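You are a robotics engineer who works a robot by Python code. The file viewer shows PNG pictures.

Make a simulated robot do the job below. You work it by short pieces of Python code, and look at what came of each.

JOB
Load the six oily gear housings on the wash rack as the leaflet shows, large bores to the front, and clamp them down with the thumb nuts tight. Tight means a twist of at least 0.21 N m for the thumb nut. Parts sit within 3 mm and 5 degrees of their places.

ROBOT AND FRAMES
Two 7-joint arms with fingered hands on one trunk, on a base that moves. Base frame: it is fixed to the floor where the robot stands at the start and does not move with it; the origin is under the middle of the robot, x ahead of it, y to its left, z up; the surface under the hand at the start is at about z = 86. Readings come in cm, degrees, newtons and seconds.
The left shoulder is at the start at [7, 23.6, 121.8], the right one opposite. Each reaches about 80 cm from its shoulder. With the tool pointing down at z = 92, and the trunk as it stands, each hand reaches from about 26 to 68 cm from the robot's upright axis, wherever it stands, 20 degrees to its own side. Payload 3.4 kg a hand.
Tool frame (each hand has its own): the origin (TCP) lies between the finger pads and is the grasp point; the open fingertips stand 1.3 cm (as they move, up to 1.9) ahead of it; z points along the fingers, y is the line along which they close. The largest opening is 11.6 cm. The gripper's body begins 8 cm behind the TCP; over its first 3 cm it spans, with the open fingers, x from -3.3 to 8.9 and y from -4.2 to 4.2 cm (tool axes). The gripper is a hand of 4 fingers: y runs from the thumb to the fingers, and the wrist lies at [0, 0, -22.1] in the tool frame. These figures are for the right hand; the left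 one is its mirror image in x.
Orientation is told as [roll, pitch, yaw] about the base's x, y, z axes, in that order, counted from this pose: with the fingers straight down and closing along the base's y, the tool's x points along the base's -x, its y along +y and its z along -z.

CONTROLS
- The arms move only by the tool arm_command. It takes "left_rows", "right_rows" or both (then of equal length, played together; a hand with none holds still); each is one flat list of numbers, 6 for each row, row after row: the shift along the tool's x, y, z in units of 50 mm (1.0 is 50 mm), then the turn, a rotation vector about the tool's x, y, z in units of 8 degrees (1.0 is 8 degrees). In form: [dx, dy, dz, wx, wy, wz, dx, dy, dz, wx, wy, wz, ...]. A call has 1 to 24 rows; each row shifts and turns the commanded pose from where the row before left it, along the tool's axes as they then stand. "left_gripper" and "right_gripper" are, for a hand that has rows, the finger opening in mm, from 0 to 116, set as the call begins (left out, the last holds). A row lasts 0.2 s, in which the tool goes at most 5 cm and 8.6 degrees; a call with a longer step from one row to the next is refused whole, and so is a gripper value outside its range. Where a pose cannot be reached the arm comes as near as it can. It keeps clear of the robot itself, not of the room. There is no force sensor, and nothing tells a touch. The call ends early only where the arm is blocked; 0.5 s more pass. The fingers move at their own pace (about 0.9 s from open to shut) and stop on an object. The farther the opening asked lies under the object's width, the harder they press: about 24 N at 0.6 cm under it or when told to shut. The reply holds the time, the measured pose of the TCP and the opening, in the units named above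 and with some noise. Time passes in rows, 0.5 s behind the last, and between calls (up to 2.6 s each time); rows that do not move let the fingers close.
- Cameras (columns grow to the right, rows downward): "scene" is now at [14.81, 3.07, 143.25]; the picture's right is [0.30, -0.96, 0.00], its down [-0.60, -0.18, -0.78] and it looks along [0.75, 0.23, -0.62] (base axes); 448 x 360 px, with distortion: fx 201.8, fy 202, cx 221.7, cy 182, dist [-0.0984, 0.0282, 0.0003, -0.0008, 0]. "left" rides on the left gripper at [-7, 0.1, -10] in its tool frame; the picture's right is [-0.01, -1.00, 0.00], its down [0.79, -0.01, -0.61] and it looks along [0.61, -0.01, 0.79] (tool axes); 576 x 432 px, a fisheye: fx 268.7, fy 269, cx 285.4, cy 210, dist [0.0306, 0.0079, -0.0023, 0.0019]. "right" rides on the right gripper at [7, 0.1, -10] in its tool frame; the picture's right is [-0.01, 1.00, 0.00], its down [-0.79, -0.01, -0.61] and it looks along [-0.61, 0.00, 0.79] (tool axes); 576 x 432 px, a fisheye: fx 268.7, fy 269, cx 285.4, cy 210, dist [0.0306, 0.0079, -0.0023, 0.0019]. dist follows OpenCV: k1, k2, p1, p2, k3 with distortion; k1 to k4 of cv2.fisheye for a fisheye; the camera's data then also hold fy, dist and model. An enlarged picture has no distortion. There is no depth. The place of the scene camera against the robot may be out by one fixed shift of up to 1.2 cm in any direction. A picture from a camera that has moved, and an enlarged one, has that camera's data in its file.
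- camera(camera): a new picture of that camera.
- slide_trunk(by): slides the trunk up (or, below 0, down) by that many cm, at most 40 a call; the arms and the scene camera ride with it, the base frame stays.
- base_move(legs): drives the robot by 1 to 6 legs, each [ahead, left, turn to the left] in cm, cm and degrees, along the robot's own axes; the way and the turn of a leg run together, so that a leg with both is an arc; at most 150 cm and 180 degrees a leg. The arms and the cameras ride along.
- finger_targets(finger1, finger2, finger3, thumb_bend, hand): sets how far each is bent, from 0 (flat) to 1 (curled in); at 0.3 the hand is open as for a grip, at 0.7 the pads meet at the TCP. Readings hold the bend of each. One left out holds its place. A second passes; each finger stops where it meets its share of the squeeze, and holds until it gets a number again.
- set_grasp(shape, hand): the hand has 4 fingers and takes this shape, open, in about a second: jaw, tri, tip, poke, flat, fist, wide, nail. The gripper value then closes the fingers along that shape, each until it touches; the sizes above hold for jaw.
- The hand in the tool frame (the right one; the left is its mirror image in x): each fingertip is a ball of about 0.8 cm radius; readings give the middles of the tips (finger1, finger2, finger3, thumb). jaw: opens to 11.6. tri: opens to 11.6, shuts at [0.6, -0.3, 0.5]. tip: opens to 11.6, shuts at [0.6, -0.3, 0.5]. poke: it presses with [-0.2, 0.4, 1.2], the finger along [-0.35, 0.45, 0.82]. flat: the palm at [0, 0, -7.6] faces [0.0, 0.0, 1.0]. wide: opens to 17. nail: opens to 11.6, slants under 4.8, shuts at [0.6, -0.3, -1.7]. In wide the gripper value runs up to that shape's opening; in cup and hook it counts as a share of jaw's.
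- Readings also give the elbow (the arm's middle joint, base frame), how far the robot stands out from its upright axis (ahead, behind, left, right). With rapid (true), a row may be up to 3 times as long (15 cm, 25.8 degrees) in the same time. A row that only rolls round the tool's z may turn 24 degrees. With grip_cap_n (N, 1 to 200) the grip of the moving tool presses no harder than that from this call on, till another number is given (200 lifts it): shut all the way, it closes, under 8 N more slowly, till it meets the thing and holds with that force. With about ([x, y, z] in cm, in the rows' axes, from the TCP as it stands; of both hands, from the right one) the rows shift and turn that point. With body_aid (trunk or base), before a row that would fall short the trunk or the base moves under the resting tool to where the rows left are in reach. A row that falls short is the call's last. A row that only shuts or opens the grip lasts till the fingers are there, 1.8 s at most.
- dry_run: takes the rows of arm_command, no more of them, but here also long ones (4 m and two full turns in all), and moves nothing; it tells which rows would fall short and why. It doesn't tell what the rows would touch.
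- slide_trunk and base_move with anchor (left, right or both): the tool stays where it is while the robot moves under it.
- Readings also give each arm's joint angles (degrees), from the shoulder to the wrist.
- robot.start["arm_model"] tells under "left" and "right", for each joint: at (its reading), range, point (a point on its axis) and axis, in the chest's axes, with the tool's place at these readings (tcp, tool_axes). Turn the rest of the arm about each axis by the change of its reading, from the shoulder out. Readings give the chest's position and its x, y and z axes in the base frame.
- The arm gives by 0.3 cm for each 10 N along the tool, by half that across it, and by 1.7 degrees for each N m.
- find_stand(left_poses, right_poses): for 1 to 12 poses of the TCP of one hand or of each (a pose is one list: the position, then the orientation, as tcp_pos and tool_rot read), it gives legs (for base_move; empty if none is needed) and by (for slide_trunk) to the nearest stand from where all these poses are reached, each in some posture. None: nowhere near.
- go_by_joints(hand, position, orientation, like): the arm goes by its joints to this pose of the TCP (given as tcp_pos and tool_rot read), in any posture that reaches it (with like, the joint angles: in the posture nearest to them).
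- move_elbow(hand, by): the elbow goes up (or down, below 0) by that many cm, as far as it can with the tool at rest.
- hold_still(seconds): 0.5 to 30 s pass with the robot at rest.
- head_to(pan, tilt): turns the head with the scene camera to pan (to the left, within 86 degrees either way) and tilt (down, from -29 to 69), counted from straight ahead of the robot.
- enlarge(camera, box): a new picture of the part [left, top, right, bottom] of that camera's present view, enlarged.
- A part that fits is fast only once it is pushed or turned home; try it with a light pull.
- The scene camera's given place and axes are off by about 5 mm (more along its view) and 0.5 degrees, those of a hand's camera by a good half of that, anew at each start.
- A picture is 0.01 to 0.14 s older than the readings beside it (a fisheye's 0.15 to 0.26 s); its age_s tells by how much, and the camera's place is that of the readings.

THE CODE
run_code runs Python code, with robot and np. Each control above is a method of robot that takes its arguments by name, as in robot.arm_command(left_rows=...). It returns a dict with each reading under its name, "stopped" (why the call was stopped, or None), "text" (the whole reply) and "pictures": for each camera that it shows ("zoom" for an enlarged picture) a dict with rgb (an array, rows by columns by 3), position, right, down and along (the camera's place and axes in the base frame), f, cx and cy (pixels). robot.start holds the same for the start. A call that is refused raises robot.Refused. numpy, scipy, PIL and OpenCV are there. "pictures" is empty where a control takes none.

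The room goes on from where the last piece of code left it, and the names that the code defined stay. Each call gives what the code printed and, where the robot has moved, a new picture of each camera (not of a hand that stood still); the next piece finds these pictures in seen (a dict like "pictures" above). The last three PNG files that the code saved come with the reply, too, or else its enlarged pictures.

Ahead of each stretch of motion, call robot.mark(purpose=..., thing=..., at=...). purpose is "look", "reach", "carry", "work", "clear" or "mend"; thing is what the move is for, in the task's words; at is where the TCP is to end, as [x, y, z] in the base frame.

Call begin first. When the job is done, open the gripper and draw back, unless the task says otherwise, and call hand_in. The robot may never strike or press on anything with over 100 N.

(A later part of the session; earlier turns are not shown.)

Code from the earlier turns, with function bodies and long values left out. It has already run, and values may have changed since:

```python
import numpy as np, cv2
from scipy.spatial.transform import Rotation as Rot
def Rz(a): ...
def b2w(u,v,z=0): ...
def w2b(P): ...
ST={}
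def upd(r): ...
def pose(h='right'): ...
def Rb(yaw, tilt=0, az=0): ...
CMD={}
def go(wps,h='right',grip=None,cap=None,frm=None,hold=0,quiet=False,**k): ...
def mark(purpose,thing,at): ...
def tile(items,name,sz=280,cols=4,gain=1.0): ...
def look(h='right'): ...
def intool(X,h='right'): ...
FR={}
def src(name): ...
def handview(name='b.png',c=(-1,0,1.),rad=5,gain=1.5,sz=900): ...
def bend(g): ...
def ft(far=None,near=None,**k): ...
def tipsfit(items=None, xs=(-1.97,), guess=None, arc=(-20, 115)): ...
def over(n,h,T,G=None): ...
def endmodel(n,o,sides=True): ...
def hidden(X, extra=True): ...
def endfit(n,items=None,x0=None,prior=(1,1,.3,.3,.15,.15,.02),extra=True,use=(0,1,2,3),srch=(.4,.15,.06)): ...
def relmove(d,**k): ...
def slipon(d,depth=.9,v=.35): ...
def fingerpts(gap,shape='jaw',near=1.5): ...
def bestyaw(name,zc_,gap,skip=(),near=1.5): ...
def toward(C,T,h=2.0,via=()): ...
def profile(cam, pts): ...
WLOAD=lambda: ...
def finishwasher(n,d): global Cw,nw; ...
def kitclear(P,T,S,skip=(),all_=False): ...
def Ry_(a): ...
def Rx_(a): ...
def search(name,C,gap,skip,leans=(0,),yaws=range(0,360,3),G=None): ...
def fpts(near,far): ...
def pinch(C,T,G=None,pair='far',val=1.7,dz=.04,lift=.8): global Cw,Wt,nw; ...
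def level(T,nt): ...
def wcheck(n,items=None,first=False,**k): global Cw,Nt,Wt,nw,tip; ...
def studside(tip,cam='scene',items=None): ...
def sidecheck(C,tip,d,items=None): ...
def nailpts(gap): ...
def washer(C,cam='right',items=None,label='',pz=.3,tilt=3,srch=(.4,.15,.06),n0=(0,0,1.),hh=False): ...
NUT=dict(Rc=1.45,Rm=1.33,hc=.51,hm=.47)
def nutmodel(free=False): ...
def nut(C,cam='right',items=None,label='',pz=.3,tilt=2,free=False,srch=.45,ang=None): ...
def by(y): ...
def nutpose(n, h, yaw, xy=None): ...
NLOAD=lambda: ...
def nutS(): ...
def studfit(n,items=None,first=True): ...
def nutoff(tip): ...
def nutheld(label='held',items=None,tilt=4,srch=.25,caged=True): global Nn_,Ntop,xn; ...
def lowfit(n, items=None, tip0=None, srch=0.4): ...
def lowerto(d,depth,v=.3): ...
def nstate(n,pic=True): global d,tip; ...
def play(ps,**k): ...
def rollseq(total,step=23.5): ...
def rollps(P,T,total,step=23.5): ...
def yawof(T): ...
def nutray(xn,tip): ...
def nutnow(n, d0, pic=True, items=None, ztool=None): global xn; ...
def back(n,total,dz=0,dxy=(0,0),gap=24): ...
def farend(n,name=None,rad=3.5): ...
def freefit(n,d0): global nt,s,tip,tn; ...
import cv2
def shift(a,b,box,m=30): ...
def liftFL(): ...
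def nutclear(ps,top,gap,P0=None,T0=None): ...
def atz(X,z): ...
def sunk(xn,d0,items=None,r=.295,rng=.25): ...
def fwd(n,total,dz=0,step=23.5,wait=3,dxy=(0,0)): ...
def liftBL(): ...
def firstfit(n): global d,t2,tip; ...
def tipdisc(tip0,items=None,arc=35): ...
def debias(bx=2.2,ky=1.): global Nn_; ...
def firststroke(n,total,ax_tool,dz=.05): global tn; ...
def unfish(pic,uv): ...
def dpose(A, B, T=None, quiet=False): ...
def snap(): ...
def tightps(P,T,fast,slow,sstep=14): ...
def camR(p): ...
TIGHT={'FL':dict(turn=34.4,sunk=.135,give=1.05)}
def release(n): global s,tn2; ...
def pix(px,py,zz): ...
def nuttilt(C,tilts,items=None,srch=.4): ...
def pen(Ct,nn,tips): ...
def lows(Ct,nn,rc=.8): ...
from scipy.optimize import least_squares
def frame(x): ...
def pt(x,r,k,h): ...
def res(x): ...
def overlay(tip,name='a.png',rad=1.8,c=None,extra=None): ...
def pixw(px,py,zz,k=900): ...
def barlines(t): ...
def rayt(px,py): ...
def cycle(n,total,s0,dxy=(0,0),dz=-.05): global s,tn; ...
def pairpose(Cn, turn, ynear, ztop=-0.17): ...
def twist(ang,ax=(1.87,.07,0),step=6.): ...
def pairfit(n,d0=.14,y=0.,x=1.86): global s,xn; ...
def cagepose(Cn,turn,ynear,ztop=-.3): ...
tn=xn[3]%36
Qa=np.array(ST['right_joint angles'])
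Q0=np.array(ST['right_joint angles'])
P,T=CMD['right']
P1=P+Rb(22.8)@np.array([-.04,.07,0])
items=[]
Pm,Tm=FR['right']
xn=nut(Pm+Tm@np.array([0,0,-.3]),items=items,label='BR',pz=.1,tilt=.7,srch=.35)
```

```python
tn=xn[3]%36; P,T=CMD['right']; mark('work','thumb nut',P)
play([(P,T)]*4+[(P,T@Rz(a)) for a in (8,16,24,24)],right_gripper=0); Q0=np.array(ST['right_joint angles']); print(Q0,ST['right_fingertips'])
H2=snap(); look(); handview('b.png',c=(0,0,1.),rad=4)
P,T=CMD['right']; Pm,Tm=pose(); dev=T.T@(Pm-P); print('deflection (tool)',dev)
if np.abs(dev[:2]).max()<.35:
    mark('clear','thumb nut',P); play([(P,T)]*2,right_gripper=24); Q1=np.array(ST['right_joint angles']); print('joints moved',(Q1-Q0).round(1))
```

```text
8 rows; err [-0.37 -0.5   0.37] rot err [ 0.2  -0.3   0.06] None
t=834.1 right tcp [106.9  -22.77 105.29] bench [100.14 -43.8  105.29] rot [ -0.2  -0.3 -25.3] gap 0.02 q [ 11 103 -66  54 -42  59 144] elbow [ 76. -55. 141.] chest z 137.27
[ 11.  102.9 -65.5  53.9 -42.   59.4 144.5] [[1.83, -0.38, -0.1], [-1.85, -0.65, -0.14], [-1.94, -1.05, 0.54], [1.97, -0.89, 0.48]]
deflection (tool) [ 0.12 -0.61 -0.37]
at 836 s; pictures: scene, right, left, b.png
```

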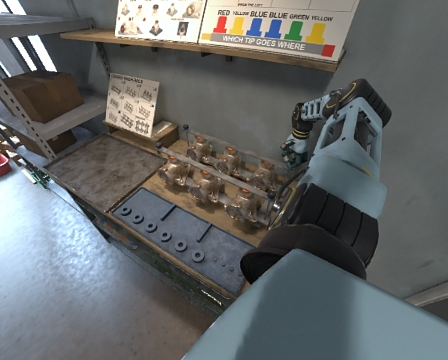

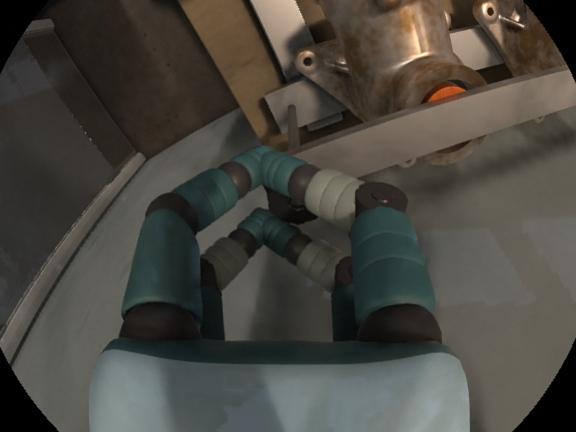

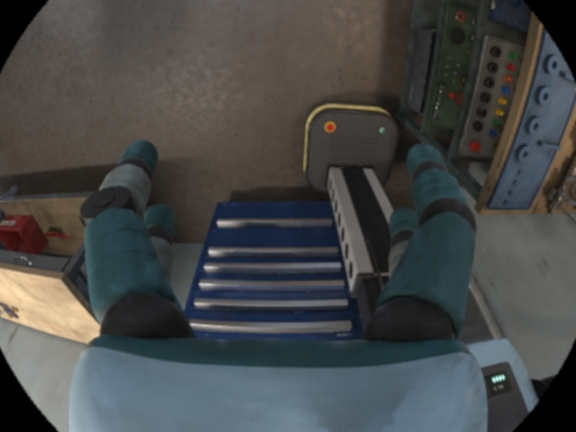

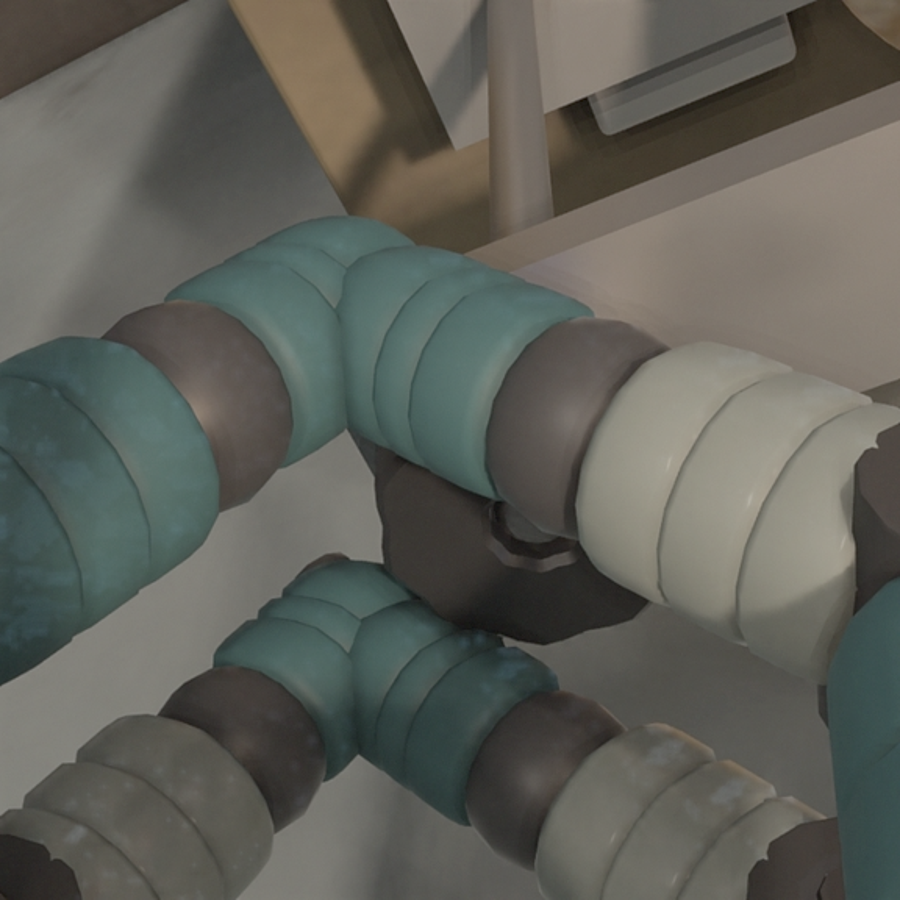

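```python
P,T=CMD['right']; Cn=P+T@np.array([-.07,-.03,-.3]); Pg=P+[0,0,2.0]
mark('mend','thumb nut',Pg); play([(P+[0,0,1.0]+b2w(-.2,-.28,0),T),(Pg+b2w(-.08,-.1,0),T)])
Pg,Tg=pairpose(Cn,tn,21,ztop=-.25); print(w2b(Pg),yawof(Tg))
mark('reach','thumb nut',Pg); go([(np.r_[Pg[:2],CMD['right'][0][2]-.1],Tg,1.2),(Pg,Tg,.8)],frm=CMD['right'],grip=42,w=8.3,rad=.2,ramp=1)
```

```text
2 rows; err [-0.04  0.12 -0.03] rot err [ 0.1  -0.2  -0.04] None
t=838.3 right tcp [107.04 -22.21 106.89] bench [100.39 -43.28 106.89] rot [ -0.1  -0.2 -25.2] gap 0.02 q [ 11 106 -65  56 -41  60 145] elbow [ 75. -55. 142.] chest z 137.26
[102.3  -42.69 104.97] 20.997598373709778
9 rows; err [-0.02  0.15 -0.06]
t=840.6 right tcp [108.77 -21.1  104.91] bench [102.31 -42.54 104.91] rot [-0.2  0.1 21. ] gap 4.13 q [ 14  95 -59  41 -51  67  97] elbow [ 76. -54. 138.] chest z 137.31
at 841 s; pictures: scene, right, left
```

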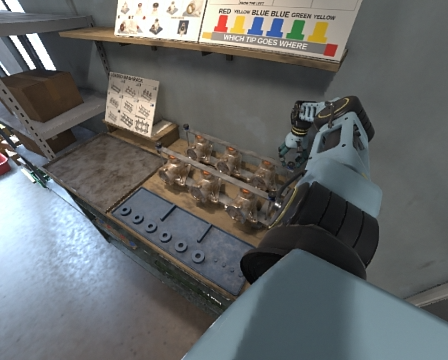

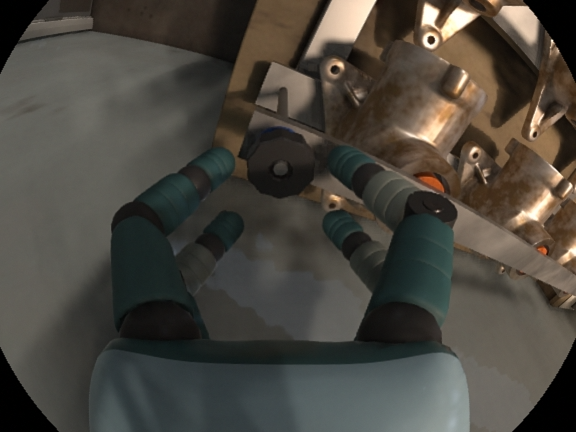

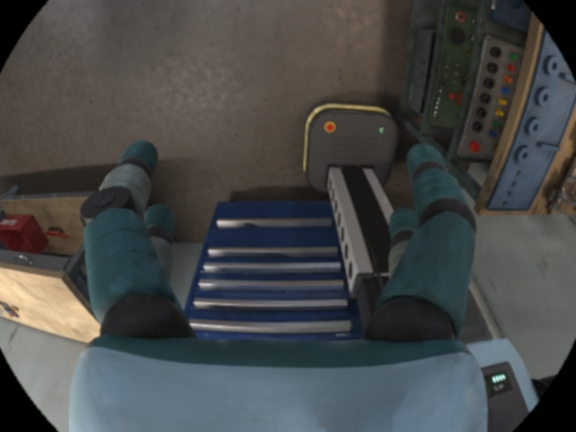

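```python
tnb=pairfit('BR'); print('turned',(tn-tnb+18)%36-18,intool(atz(xn[:3],105.2))); tn=tnb
def dleft(A,B):
    # the trunk's turn about the vertical, from the parked left hand's view of the floor (clockwise from above is positive)
    a,b=[cv2.cvtColor(p['rgb'],cv2.COLOR_RGB2GRAY) for p in (A,B)]; m=np.zeros(a.shape,np.uint8); cv2.circle(m,(285,210),275,255,-1); m[:10]=0; m[335:]=0
    cv2.fillPoly(m,[np.array([[70,345],[70,180],[120,130],[185,130],[205,345]]),np.array([[285,345],[290,90],[410,90],[485,190],[485,345]])],0)
    p=cv2.goodFeaturesToTrack(a,300,.004,6,mask=m); q,ok,_=cv2.calcOpticalFlowPyrLK(a,b,p,None,winSize=(15,15),maxLevel=2); p=p[ok[:,0]==1,0]; q=q[ok[:,0]==1,0]
    Rc=np.array([A['right'],A['down'],A['along']]).T; o=np.array(A['position']); da=unfish(A,p)@Rc.T; db=unfish(A,q)@Rc.T; t=np.minimum((o[2]-40)/np.maximum(-da[:,2],.3),300); X=da*t[:,None]
    def res(x):
        d=(X-x[3:])@Rot.from_rotvec(np.radians(x[:3])).as_matrix(); d/=np.linalg.norm(d,axis=1)[:,None]; return np.r_[((d-db)*270).ravel(),x[3:]*.3]
    s=least_squares(res,np.zeros(6),loss='cauchy',f_scale=.15); print('trunk turn (base axes)',s.x[:3].round(3).tolist(),'shift',s.x[3:].round(2).tolist(),len(p)); return -s.x[2]
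def snapL(): return robot.camera(camera='left')['pictures']['left']
L0=snapL(); dleft(L0,snapL()); F0=snap(); Qf=np.array(ST['right_joint angles']); print(Qf)
```

```text
nut BR [100.43 -43.31 105.62] in tool [ 2.06  0.01 -0.7 ] turn 30.4 tilt [3.9 1.2] [] inl 0.69 rms 0.008
tip lies 0.166 under the top, side 0.001 r 0.295 inl 1.00
at z -0.17: [ 1.76 -0.   -0.17] [[1.92, 2.8, 0.5], [-1.89, 2.95, 0.37], [-1.87, -2.88, 0.45], [1.95, -2.86, 0.48]]
turned 2.2098908861270132 [ 1.83  0.   -0.28]
trunk turn (base axes) [0.05, 0.024, 0.002] shift [0.03, -0.08, 0.03] 252
[ 13.9  95.1 -58.6  41.2 -50.7  66.6  96.8]
at 841 s; pictures: a.png, b.png
```

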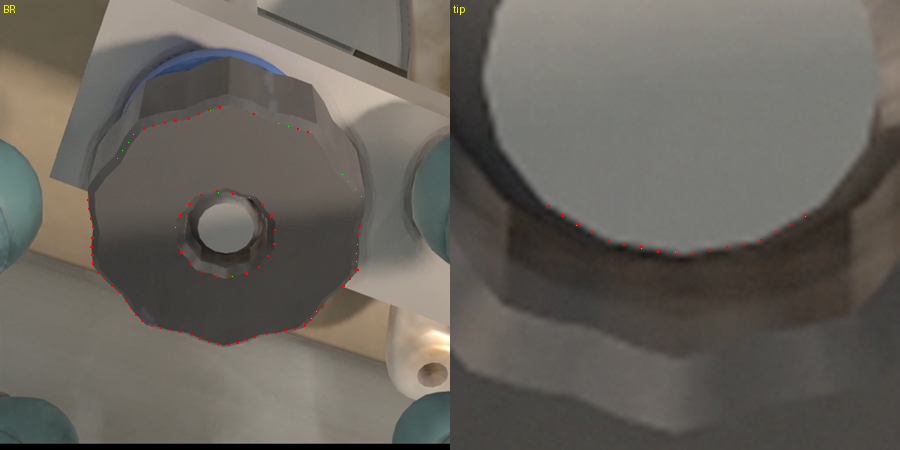

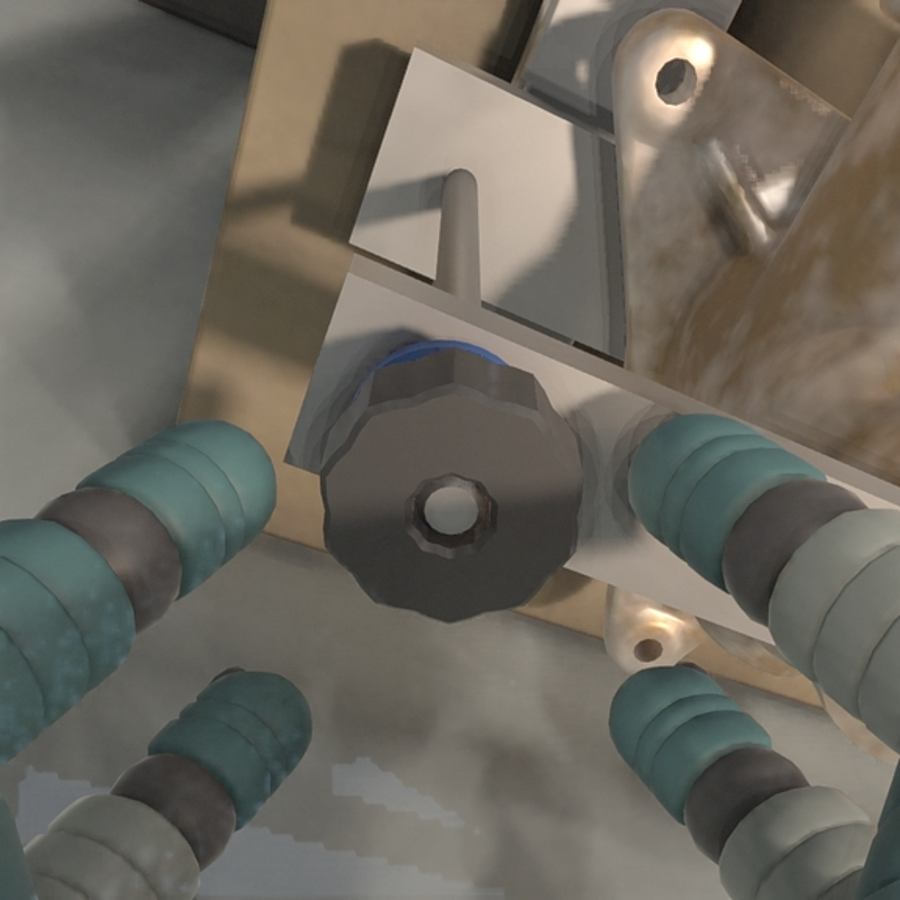

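```python
Fa,La0,Qa=snap(),snapL(),list(ST['right_joint angles'])
mark('work','thumb nut',CMD['right'][0])
ft(finger1=.7,thumb_bend=.645)
H1,L1,Q1=snap(),snapL(),list(ST['right_joint angles'])
print('pinch'); dpose(Fa,H1); dleft(La0,L1); print(Q1,ST['right_tool_rot'])
twist(12,ax=(1.83,0,0))
H2,L2,Q2=snap(),snapL(),list(ST['right_joint angles']); R2=list(ST['right_tool_rot'])
print(Q2,R2,ST['right_fingertips'],ST['right_bend'])
from PIL import Image
Image.fromarray(np.hstack([H1['rgb'],H2['rgb']])).save('c.png')
```

```text
t=842.0 gap 1.87 bend [0.65, 0.56, 0.56, 0.63] tips [[1.88, 1.51, 0.69], [-1.89, 2.95, 0.37], [-1.87, -2.88, 0.45], [1.8, -1.91, 0.57]] None
pinch
turn (deg, tool) [-0.047, 0.024, -0.132] shift (cm, tool) [0.237, 0.082, -0.371] n 336 med 0.23 px
trunk turn (base axes) [-0.008, -0.025, -0.055] shift [-0.06, 0.06, -0.11] 270
[14.0, 95.2, -58.4, 41.4, -50.9, 67.1, 96.9] [-0.2, 0.2, 32.6]
2 rows; err [-0.26  0.24  0.34] rot err [ 0.1  0.2 -0.2] None
t=844.9 right tcp [108.66 -21.41 105.31] bench [102.14 -42.82 105.31] rot [-0.1  0.2  9.2] gap 1.93 q [ 13  95 -59  41 -49  67 108] elbow [ 76. -54. 138.] chest z 137.23
[13.1, 95.4, -58.8, 40.9, -49.2, 66.9, 107.7] [-0.1, 0.2, 20.8] [[1.88, 1.51, 0.69], [-1.89, 2.95, 0.37], [-1.87, -2.88, 0.45], [1.9, -1.92, 0.55]] [0.64, 0.56, 0.56, 0.63]
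at 846 s; pictures: scene, right, c.png
```

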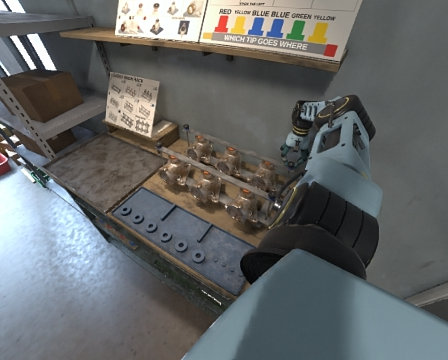

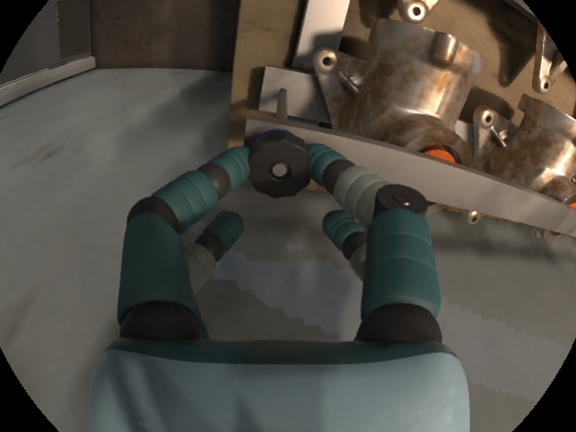

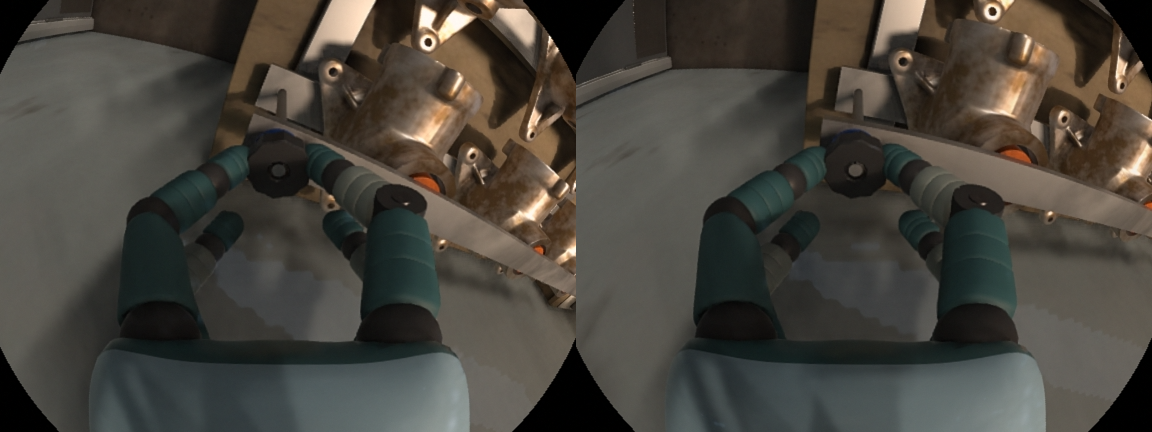

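```python
look(); P,T=FR['right']; items=[]
xn=nut(P+T@np.array([1.65,-.05,.1]),items=items,label='BR',pz=.12,tilt=.7,srch=.35); s=sunk(xn,.14,items)
tile(items,'a.png',sz=450,gain=1.6); handview('b.png',c=(1.5,0,1.),rad=5)
print('rot err',np.degrees(Rot.from_matrix(CMD['right'][1].T@T).as_rotvec()).round(2), 'pos err tool',(T.T@(P-CMD['right'][0])).round(2))
```

```text
nut BR [100.53 -43.18 105.41] in tool [ 1.79 -0.03 -0.28] turn 9.8 tilt [3. 1.] [] inl 0.83 rms 0.010
tip lies 0.156 under the top, side -0.002 r 0.295 inl 1.00
rot err [ 0.11  0.05 -0.16] pos err tool [ 0.07  0.21 -0.16]
at 852 s; pictures: a.png, b.png
```

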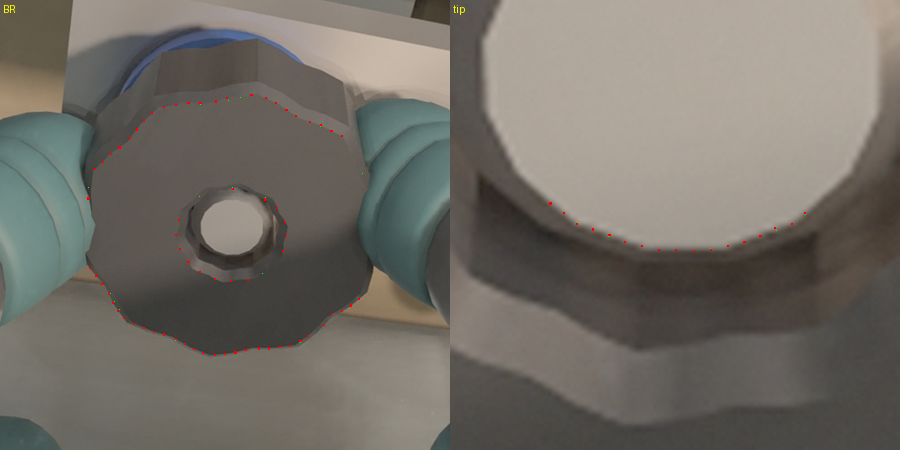

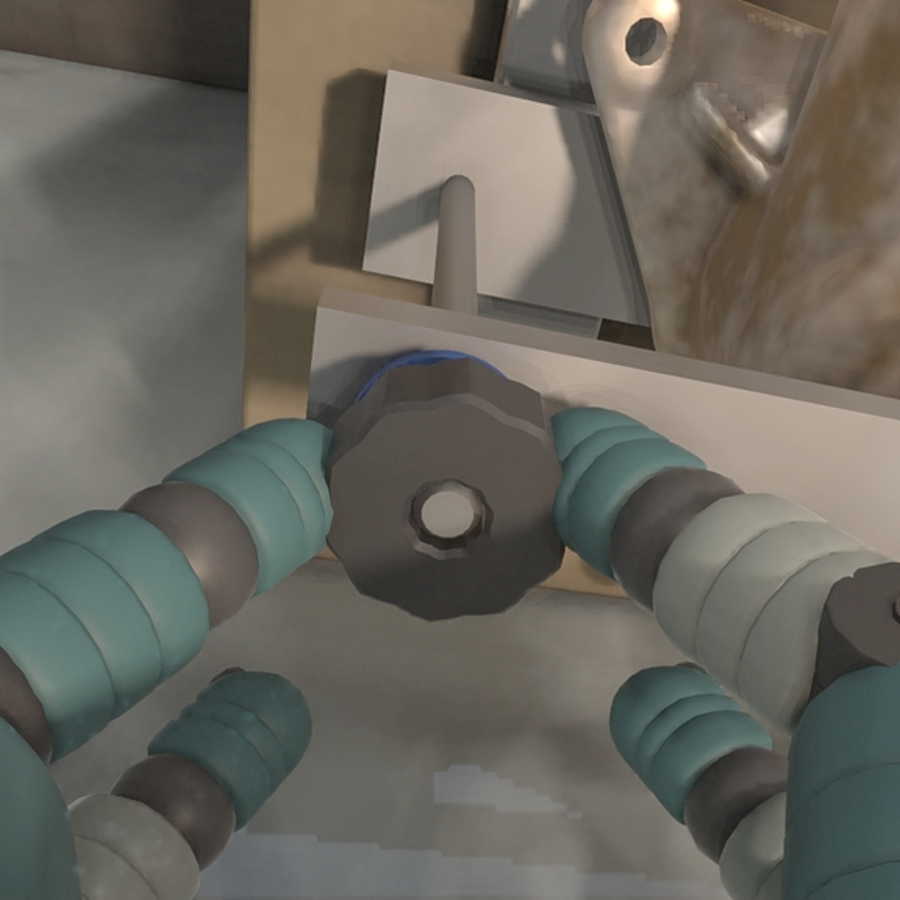

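```python
import inspect
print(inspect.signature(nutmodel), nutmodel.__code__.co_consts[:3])
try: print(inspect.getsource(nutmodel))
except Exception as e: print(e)
ims=[]
for p in (Fa,H1,H2,snap()):
    ims.append(cv2.resize((255*(p['rgb'][115:215,228:328]/255.)**(1/1.6)).astype(np.uint8),(400,400),interpolation=cv2.INTER_CUBIC))
Image.fromarray(np.hstack(ims)).save('a.png')
```

```text
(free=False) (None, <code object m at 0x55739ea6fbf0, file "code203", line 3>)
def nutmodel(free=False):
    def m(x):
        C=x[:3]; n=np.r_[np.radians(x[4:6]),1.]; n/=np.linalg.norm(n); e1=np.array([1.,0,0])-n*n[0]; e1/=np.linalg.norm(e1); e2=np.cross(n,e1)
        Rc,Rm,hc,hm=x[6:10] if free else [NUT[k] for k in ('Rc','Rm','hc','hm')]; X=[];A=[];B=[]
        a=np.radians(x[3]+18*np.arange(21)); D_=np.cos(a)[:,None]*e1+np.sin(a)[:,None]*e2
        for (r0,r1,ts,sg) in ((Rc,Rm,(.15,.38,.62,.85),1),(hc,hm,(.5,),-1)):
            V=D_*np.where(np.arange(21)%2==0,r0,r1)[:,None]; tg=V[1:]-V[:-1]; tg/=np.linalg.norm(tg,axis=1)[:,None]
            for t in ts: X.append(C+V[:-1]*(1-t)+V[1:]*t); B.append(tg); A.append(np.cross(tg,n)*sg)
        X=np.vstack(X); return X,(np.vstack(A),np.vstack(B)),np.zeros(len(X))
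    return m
at 856 s; pictures: a.png
```

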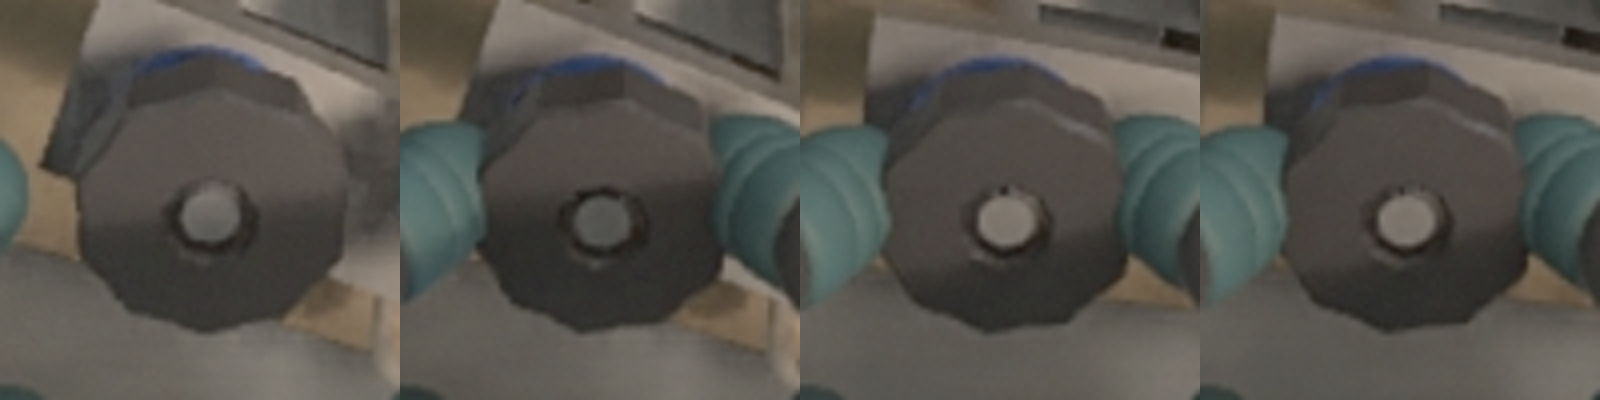

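```python
twist(24,ax=(1.83,0,0))
H3,L3,Q3=snap(),snapL(),list(ST['right_joint angles'])
look(); P,T=FR['right']; items=[]
xn=nut(P+T@np.array([1.78,-.03,-.28]),items=items,label='BR',pz=.1,tilt=.7,srch=.3); s=sunk(xn,.14,items)
tile(items,'a.png',sz=450,gain=1.6); handview('b.png',c=(1.5,0,1.),rad=5)
print('rot err',np.degrees(Rot.from_matrix(CMD['right'][1].T@T).as_rotvec()).round(2), 'pos err tool',(T.T@(P-CMD['right'][0])).round(2),ST['right_fingertips'])
```

```text
4 rows; err [-0.32  0.31  0.05] rot err [-0.1 -0.1  0.2] None
t=860.6 right tcp [108.7  -22.11 105.02] bench [102.03 -43.52 105.02] rot [  0.1  -0.1 -15.2] gap 1.77 q [ 11  97 -61  43 -44  64 131] elbow [ 76. -54. 139.] chest z 137.19
nut BR [100.53 -43.28 105.36] in tool [ 1.54 -0.19 -0.38] turn 29.8 tilt [ 1.8 -0.3] [] inl 0.91 rms 0.011
tip lies 0.125 under the top, side 0.001 r 0.295 inl 1.00
rot err [-0.12 -0.11  0.17] pos err tool [ 0.36  0.24 -0.02] [[1.86, 1.4, 0.58], [-1.89, 2.95, 0.37], [-1.87, -2.88, 0.45], [1.9, -1.92, 0.55]]
at 865 s; pictures: scene, right, a.png, b.png
```

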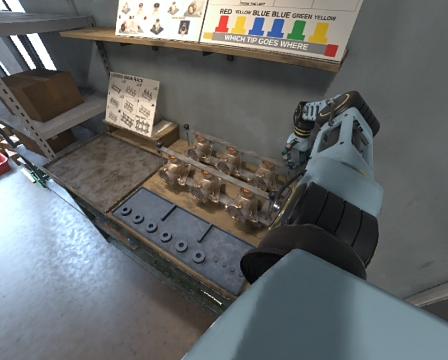

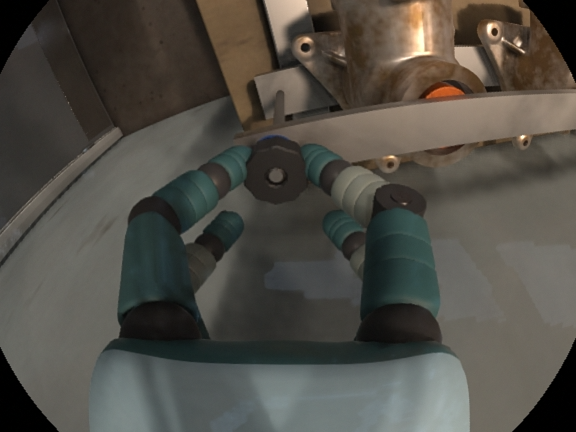

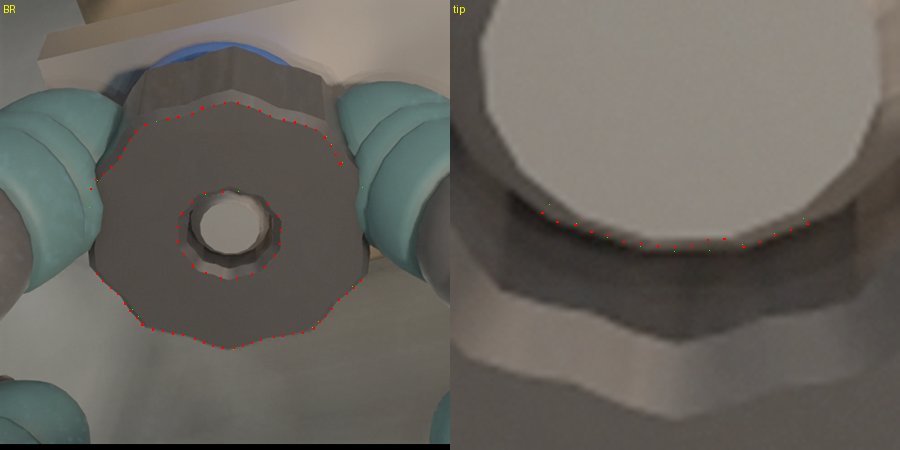

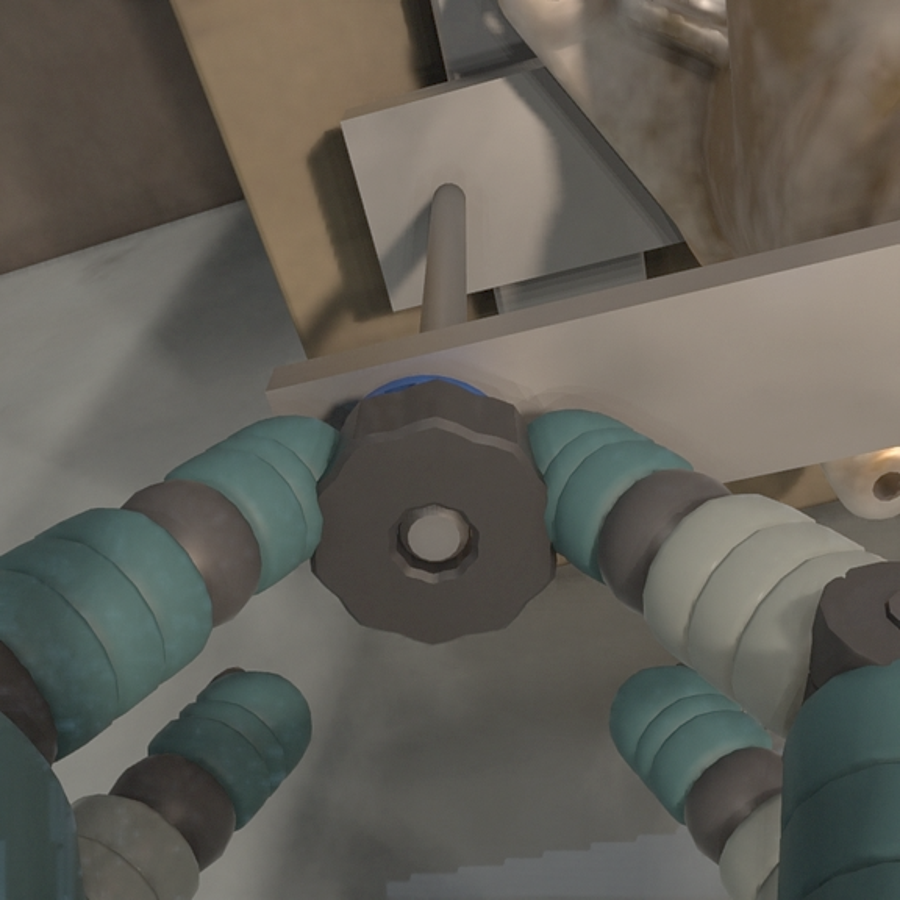

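```python
print(TIGHT)
def avg(n=8):
    E=[]
    for i in range(n):
        r=robot.camera(camera='right'); upd(r); P,T=pose()
        E.append(np.r_[CMD['right'][1].T@(P-CMD['right'][0]),np.degrees(Rot.from_matrix(CMD['right'][1].T@T).as_rotvec()),ST['right_joint angles'][6],ST['robot x, y, heading'][2]])
    E=np.array(E); print(E.round(2)); print('mean',E.mean(0).round(3).tolist(),'sd',E.std(0).round(3).tolist()); return E.mean(0)
e3=avg(8)
H3b,L3b=snap(),snapL(); dpose(H3,H3b); dleft(L3,L3b)
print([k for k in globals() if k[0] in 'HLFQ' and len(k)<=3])
```

```text
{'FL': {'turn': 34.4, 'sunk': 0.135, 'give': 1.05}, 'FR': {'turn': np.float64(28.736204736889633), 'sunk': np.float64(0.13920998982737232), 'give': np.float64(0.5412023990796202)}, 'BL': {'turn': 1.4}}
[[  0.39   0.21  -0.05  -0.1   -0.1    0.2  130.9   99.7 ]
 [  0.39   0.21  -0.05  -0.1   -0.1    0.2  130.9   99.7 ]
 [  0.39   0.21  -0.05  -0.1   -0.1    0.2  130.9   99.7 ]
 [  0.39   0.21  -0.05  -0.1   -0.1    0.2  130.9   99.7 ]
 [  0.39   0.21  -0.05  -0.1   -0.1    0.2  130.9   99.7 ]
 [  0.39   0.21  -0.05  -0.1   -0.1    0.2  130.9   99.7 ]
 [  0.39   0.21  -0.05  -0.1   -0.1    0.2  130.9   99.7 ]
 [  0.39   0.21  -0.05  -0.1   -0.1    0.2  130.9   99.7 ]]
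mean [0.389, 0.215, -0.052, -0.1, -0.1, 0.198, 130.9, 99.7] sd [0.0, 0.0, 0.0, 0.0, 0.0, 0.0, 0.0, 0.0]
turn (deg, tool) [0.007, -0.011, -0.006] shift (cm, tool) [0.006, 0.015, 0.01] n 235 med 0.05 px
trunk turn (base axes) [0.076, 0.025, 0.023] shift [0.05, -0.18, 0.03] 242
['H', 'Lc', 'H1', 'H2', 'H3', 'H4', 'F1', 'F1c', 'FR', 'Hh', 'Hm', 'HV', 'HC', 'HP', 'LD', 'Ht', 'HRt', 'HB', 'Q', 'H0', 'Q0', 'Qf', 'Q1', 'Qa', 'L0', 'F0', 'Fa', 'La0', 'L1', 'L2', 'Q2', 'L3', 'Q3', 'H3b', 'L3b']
at 874 s; pictures: none, as the robot has not moved
```

```python
P,T=CMD['right']; d=T@np.array([.33,.15,0]); A=P+T@np.array([1.54+.36,-.19+.22,0])
ps=[]
for i,(f,an) in enumerate([(1,1.),(1,4.5),(1,8.)]):
    R=Rz(-an); ps.append((A+R@(P+f*d-A),R@T))
mark('work','thumb nut',ps[-1][0]); play(ps)
H4,L4,Q4=snap(),snapL(),list(ST['right_joint angles'])
def state(lbl='BR',c=(1.54,-.19,-.38)):
    global xn
    P,T=pose(); print('rot err',np.degrees(Rot.from_matrix(CMD['right'][1].T@T).as_rotvec()).round(2), 'pos err tool',(T.T@(P-CMD['right'][0])).round(2),ST['right_fingertips'],ST['right_bend'])
    look(); P,T=FR['right']; items=[]
    xn=nut(P+T@np.array(c),items=items,label=lbl,pz=.1,tilt=.7,srch=.35); s=sunk(xn,.14,items)
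    tile(items,'a.png',sz=450,gain=1.6); handview('b.png',c=(1.5,0,1.),rad=5)
    print('rot err',np.degrees(Rot.from_matrix(CMD['right'][1].T@T).as_rotvec()).round(2), 'pos err tool',(T.T@(P-CMD['right'][0])).round(2))
state()
```

```text
3 rows; err [-0.84  0.58  0.47] rot err [0.1 0.5 0.2] None
t=875.7 right tcp [107.8  -22.   105.44] bench [101.17 -43.23 105.44] rot [ -0.1   0.5 -23.2] gap 1.26 q [ 10  99 -62  45 -43  64 139] elbow [ 76. -54. 139.] chest z 137.13
rot err [0.1 0.5 0.2] pos err tool [ 1.01  0.2  -0.46] [[1.94, 1.03, 0.46], [-1.89, 2.95, 0.37], [-1.87, -2.88, 0.45], [1.86, -1.8, 0.55]] [0.68, 0.56, 0.56, 0.64]
nut BR [ 99.71 -42.42 105.71] in tool [ 1.75  0.09 -0.4 ] turn 27.1 tilt [-1. -2.] [] inl 0.41 rms 0.012
tip lies -0.072 under the top, side 0.010 r 0.295 inl 0.94
rot err [ 0.14  0.47 -0.06] pos err tool [ 0.92  0.28 -0.33]
at 880 s; pictures: scene, right, a.png, b.png
```

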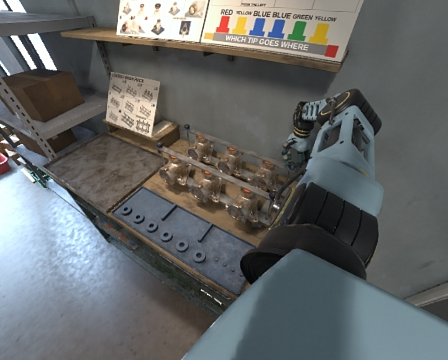

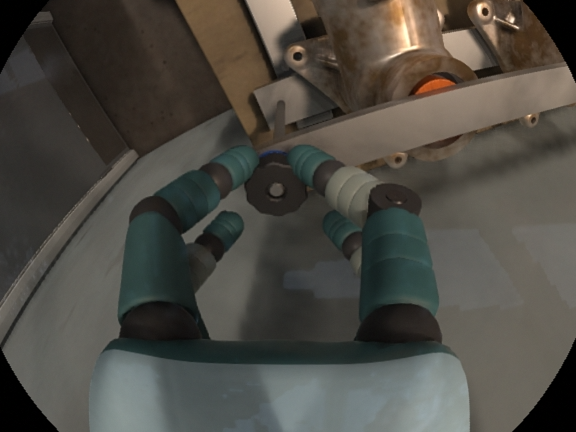

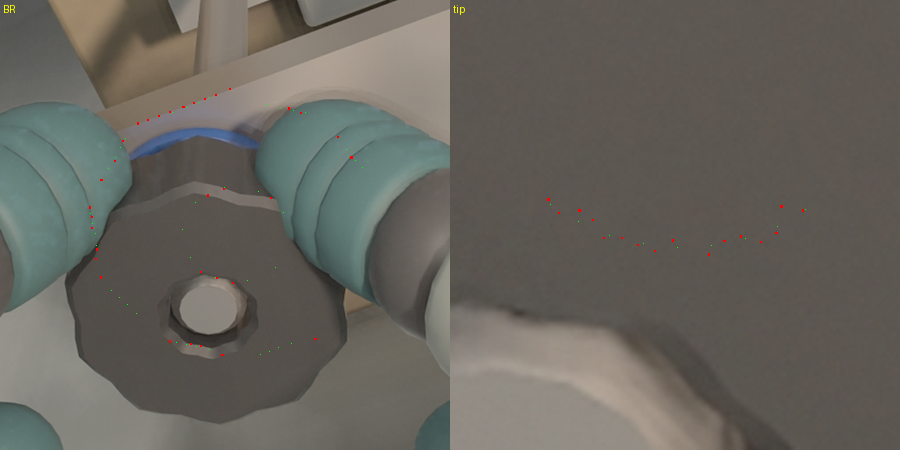

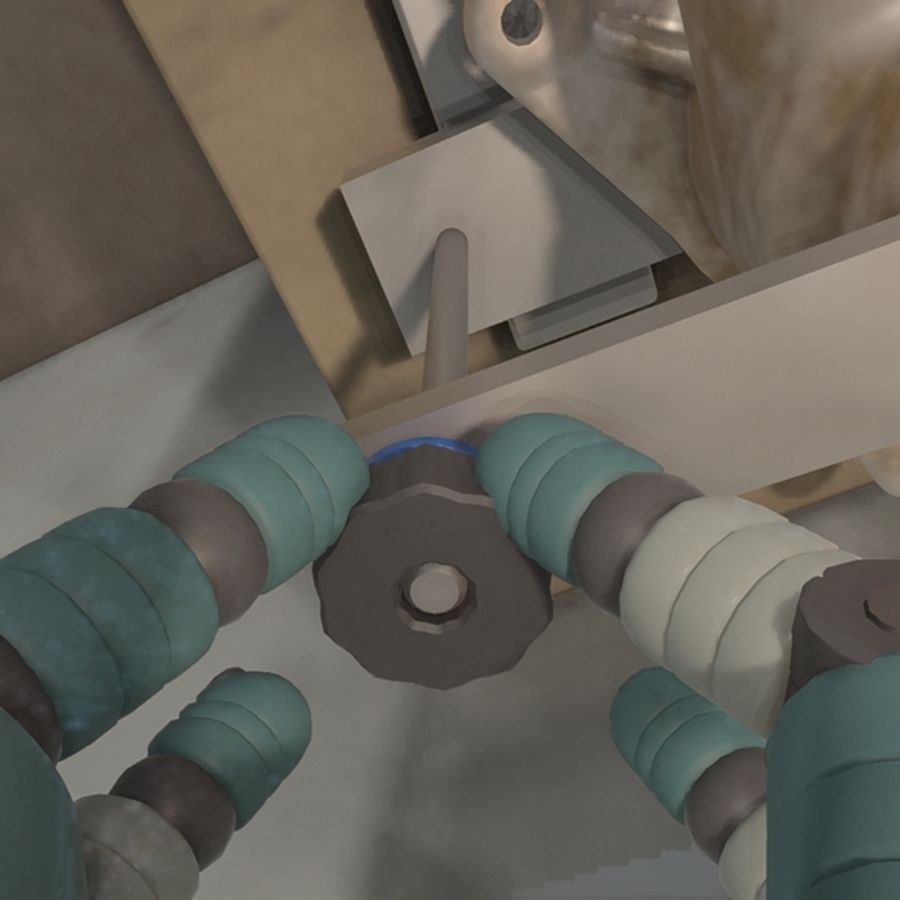

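```python
P,T=FR['right']; items=[]
xn=nut(b2w(100.53,-43.28,105.36),items=items,label='BR',pz=.1,tilt=.7,srch=.45); s=sunk(xn,.14,items)
tile(items,'a.png',sz=450,gain=1.6)
print(robot.start.get('text','')[:1500] if isinstance(robot.start,dict) else '')
```

```text
nut BR [100.49 -43.08 105.64] in tool [ 0.78 -0.2  -0.33] turn 27.6 tilt [ 3.2 -1. ] [] inl 0.97 rms 0.007
tip lies 0.148 under the top, side -0.002 r 0.295 inl 1.00
time: 0.0
left_tcp_pos: [47.09, 32.01, 112.38]
left_tool_rot: [-0.1, 0.1, 0.0]
left_finger_gap: 11.59
left_shape: jaw
left_bend: [0.3, 0.3, 0.3, 0.3]
left_fingertips: [[-1.86, 6.68, 0.42], [1.81, 6.59, 0.53], [1.82, -6.57, 0.46], [-1.83, -6.55, 0.5]]
left_joint angles: [87.2, 60.7, -63.7, 97.2, -88.3, 113.7, -53.5]
left_elbow: [22.76, 46.18, 122.13]
right_tcp_pos: [50.42, -5.28, 121.41]
right_tool_rot: [-0.1, 0.1, 0.1]
right_finger_gap: 11.61
right_shape: jaw
right_bend: [0.3, 0.3, 0.3, 0.3]
right_fingertips: [[1.88, 6.64, 0.47], [-1.88, 6.57, 0.53], [-1.85, -6.63, 0.47], [1.9, -6.63, 0.54]]
right_joint angles: [126.4, 12.9, -105.6, 66.1, -55.2, 98.7, 141.0]
right_elbow: [29.54, -27.14, 137.33]
trunk travel left (down, up): [-72.5, 21.5]
robot x, y, heading: [0.12, 0.42, 0.3]
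stands out: [56.6, 26.3, 53.5, 34.2]
chest position: [0.36, 0.14, 121.82]
chest axes: [[1.0, 0.0, -0.003], [0.0, 1.0, -0.0011], [0.003, 0.0011, 1.0]]
head pan, tilt: [17.2, 38.4]
at 885 s; pictures: a.png
```

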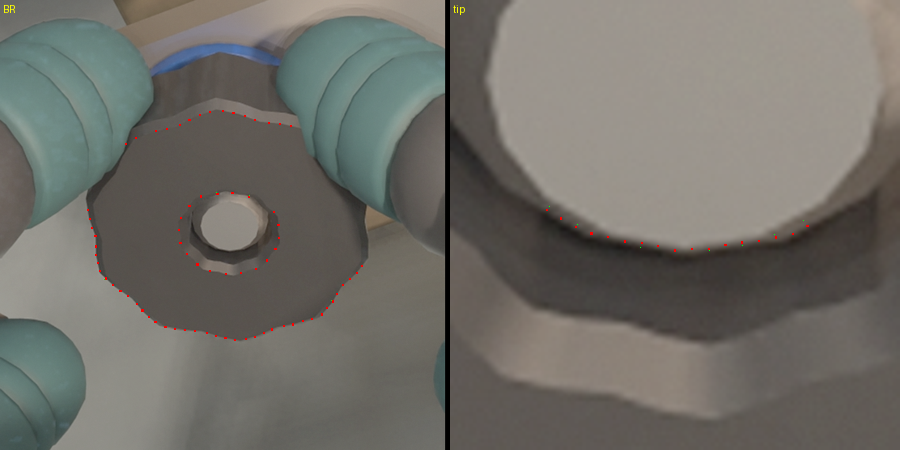

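```python
for k in ('chest position','chest axes','robot x, y, heading','right_joint angles','left_tcp_pos','left_tool_rot','right_tcp_pos','right_tool_rot'): print(k,ST[k])
print(Q3,Q4)
dleft(L3b,L4); dleft(La0,L4)
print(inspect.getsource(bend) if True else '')
```

```text
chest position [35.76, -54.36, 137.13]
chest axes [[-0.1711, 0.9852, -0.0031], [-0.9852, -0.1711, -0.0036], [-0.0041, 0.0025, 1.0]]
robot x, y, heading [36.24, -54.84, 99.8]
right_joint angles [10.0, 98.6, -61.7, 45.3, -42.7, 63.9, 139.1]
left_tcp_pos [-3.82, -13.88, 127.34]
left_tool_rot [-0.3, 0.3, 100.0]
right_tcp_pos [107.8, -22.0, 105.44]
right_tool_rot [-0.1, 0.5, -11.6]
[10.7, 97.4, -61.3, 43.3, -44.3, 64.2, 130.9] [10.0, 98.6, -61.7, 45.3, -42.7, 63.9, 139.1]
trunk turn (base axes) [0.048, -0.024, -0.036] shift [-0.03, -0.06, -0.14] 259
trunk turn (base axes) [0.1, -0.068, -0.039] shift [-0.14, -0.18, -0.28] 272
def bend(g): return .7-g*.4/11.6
at 885 s; pictures: none, as the robot has not moved
```

```python
H4b,L4b=snap(),snapL(); S4={k:ST[k] for k in ('chest position','chest axes','right_joint angles','right_tcp_pos','right_tool_rot','left_tcp_pos')}
mark('clear','thumb nut',CMD['right'][0])
play([CMD['right']]*3,right_gripper=42)
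H5,L5=snap(),snapL(); S5={k:ST[k] for k in S4}
print(S4);print(S5)
x=dpose(H4b,H5); dleft(L4b,L5)
print(NUT)
tn=pairfit('BR',x=1.72,y=0.)
```

```text
3 rows; err [-0.02  0.09 -0.03] rot err [ 0.1 -0.1  0.2] None
t=890.2 right tcp [108.71 -22.31 104.94] bench [102.   -43.71 104.94] rot [ -0.1  -0.1 -23.2] gap 4.07 q [ 10  98 -61  45 -44  64 139] elbow [ 76. -54. 139.] chest z 137.26
{'chest position': [35.76, -54.36, 137.13], 'chest axes': [[-0.1711, 0.9852, -0.0031], [-0.9852, -0.1711, -0.0036], [-0.0041, 0.0025, 1.0]], 'right_joint angles': [10.0, 98.6, -61.7, 45.3, -42.7, 63.9, 139.1], 'right_tcp_pos': [107.8, -22.0, 105.44], 'right_tool_rot': [-0.1, 0.5, -11.6], 'left_tcp_pos': [-3.82, -13.88, 127.34]}
{'chest position': [36.37, -54.56, 137.26], 'chest axes': [[-0.1703, 0.9854, -0.0018], [-0.9854, -0.1703, 0.0008], [0.0005, 0.0019, 1.0]], 'right_joint angles': [9.8, 98.1, -61.4, 44.6, -43.6, 63.6, 139.2], 'right_tcp_pos': [108.71, -22.31, 104.94], 'right_tool_rot': [-0.1, -0.1, -11.6], 'left_tcp_pos': [-3.23, -13.87, 127.34]}
turn (deg, tool) [0.018, -0.558, 0.156] shift (cm, tool) [-0.84, -0.103, 0.283] n 258 med 0.46 px
trunk turn (base axes) [-0.064, -0.036, -0.027] shift [-0.13, 0.13, 0.2] 218
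{'Rc': 1.44, 'Rm': 1.335, 'hc': 0.535, 'hm': 0.495}
nut BR [100.55 -43.2  105.57] in tool [ 1.58 -0.14 -0.59] turn 26.1 tilt [ 3.8 -1.1] [] inl 0.81 rms 0.008
tip lies 0.133 under the top, side -0.007 r 0.295 inl 1.00
at z -0.17: [ 1.33 -0.15 -0.17] [[1.88, 3.01, 0.45], [-1.89, 2.95, 0.37], [-1.87, -2.88, 0.45], [1.9, -2.9, 0.46]]
at 890 s; pictures: scene, right, left, a.png, b.png
```

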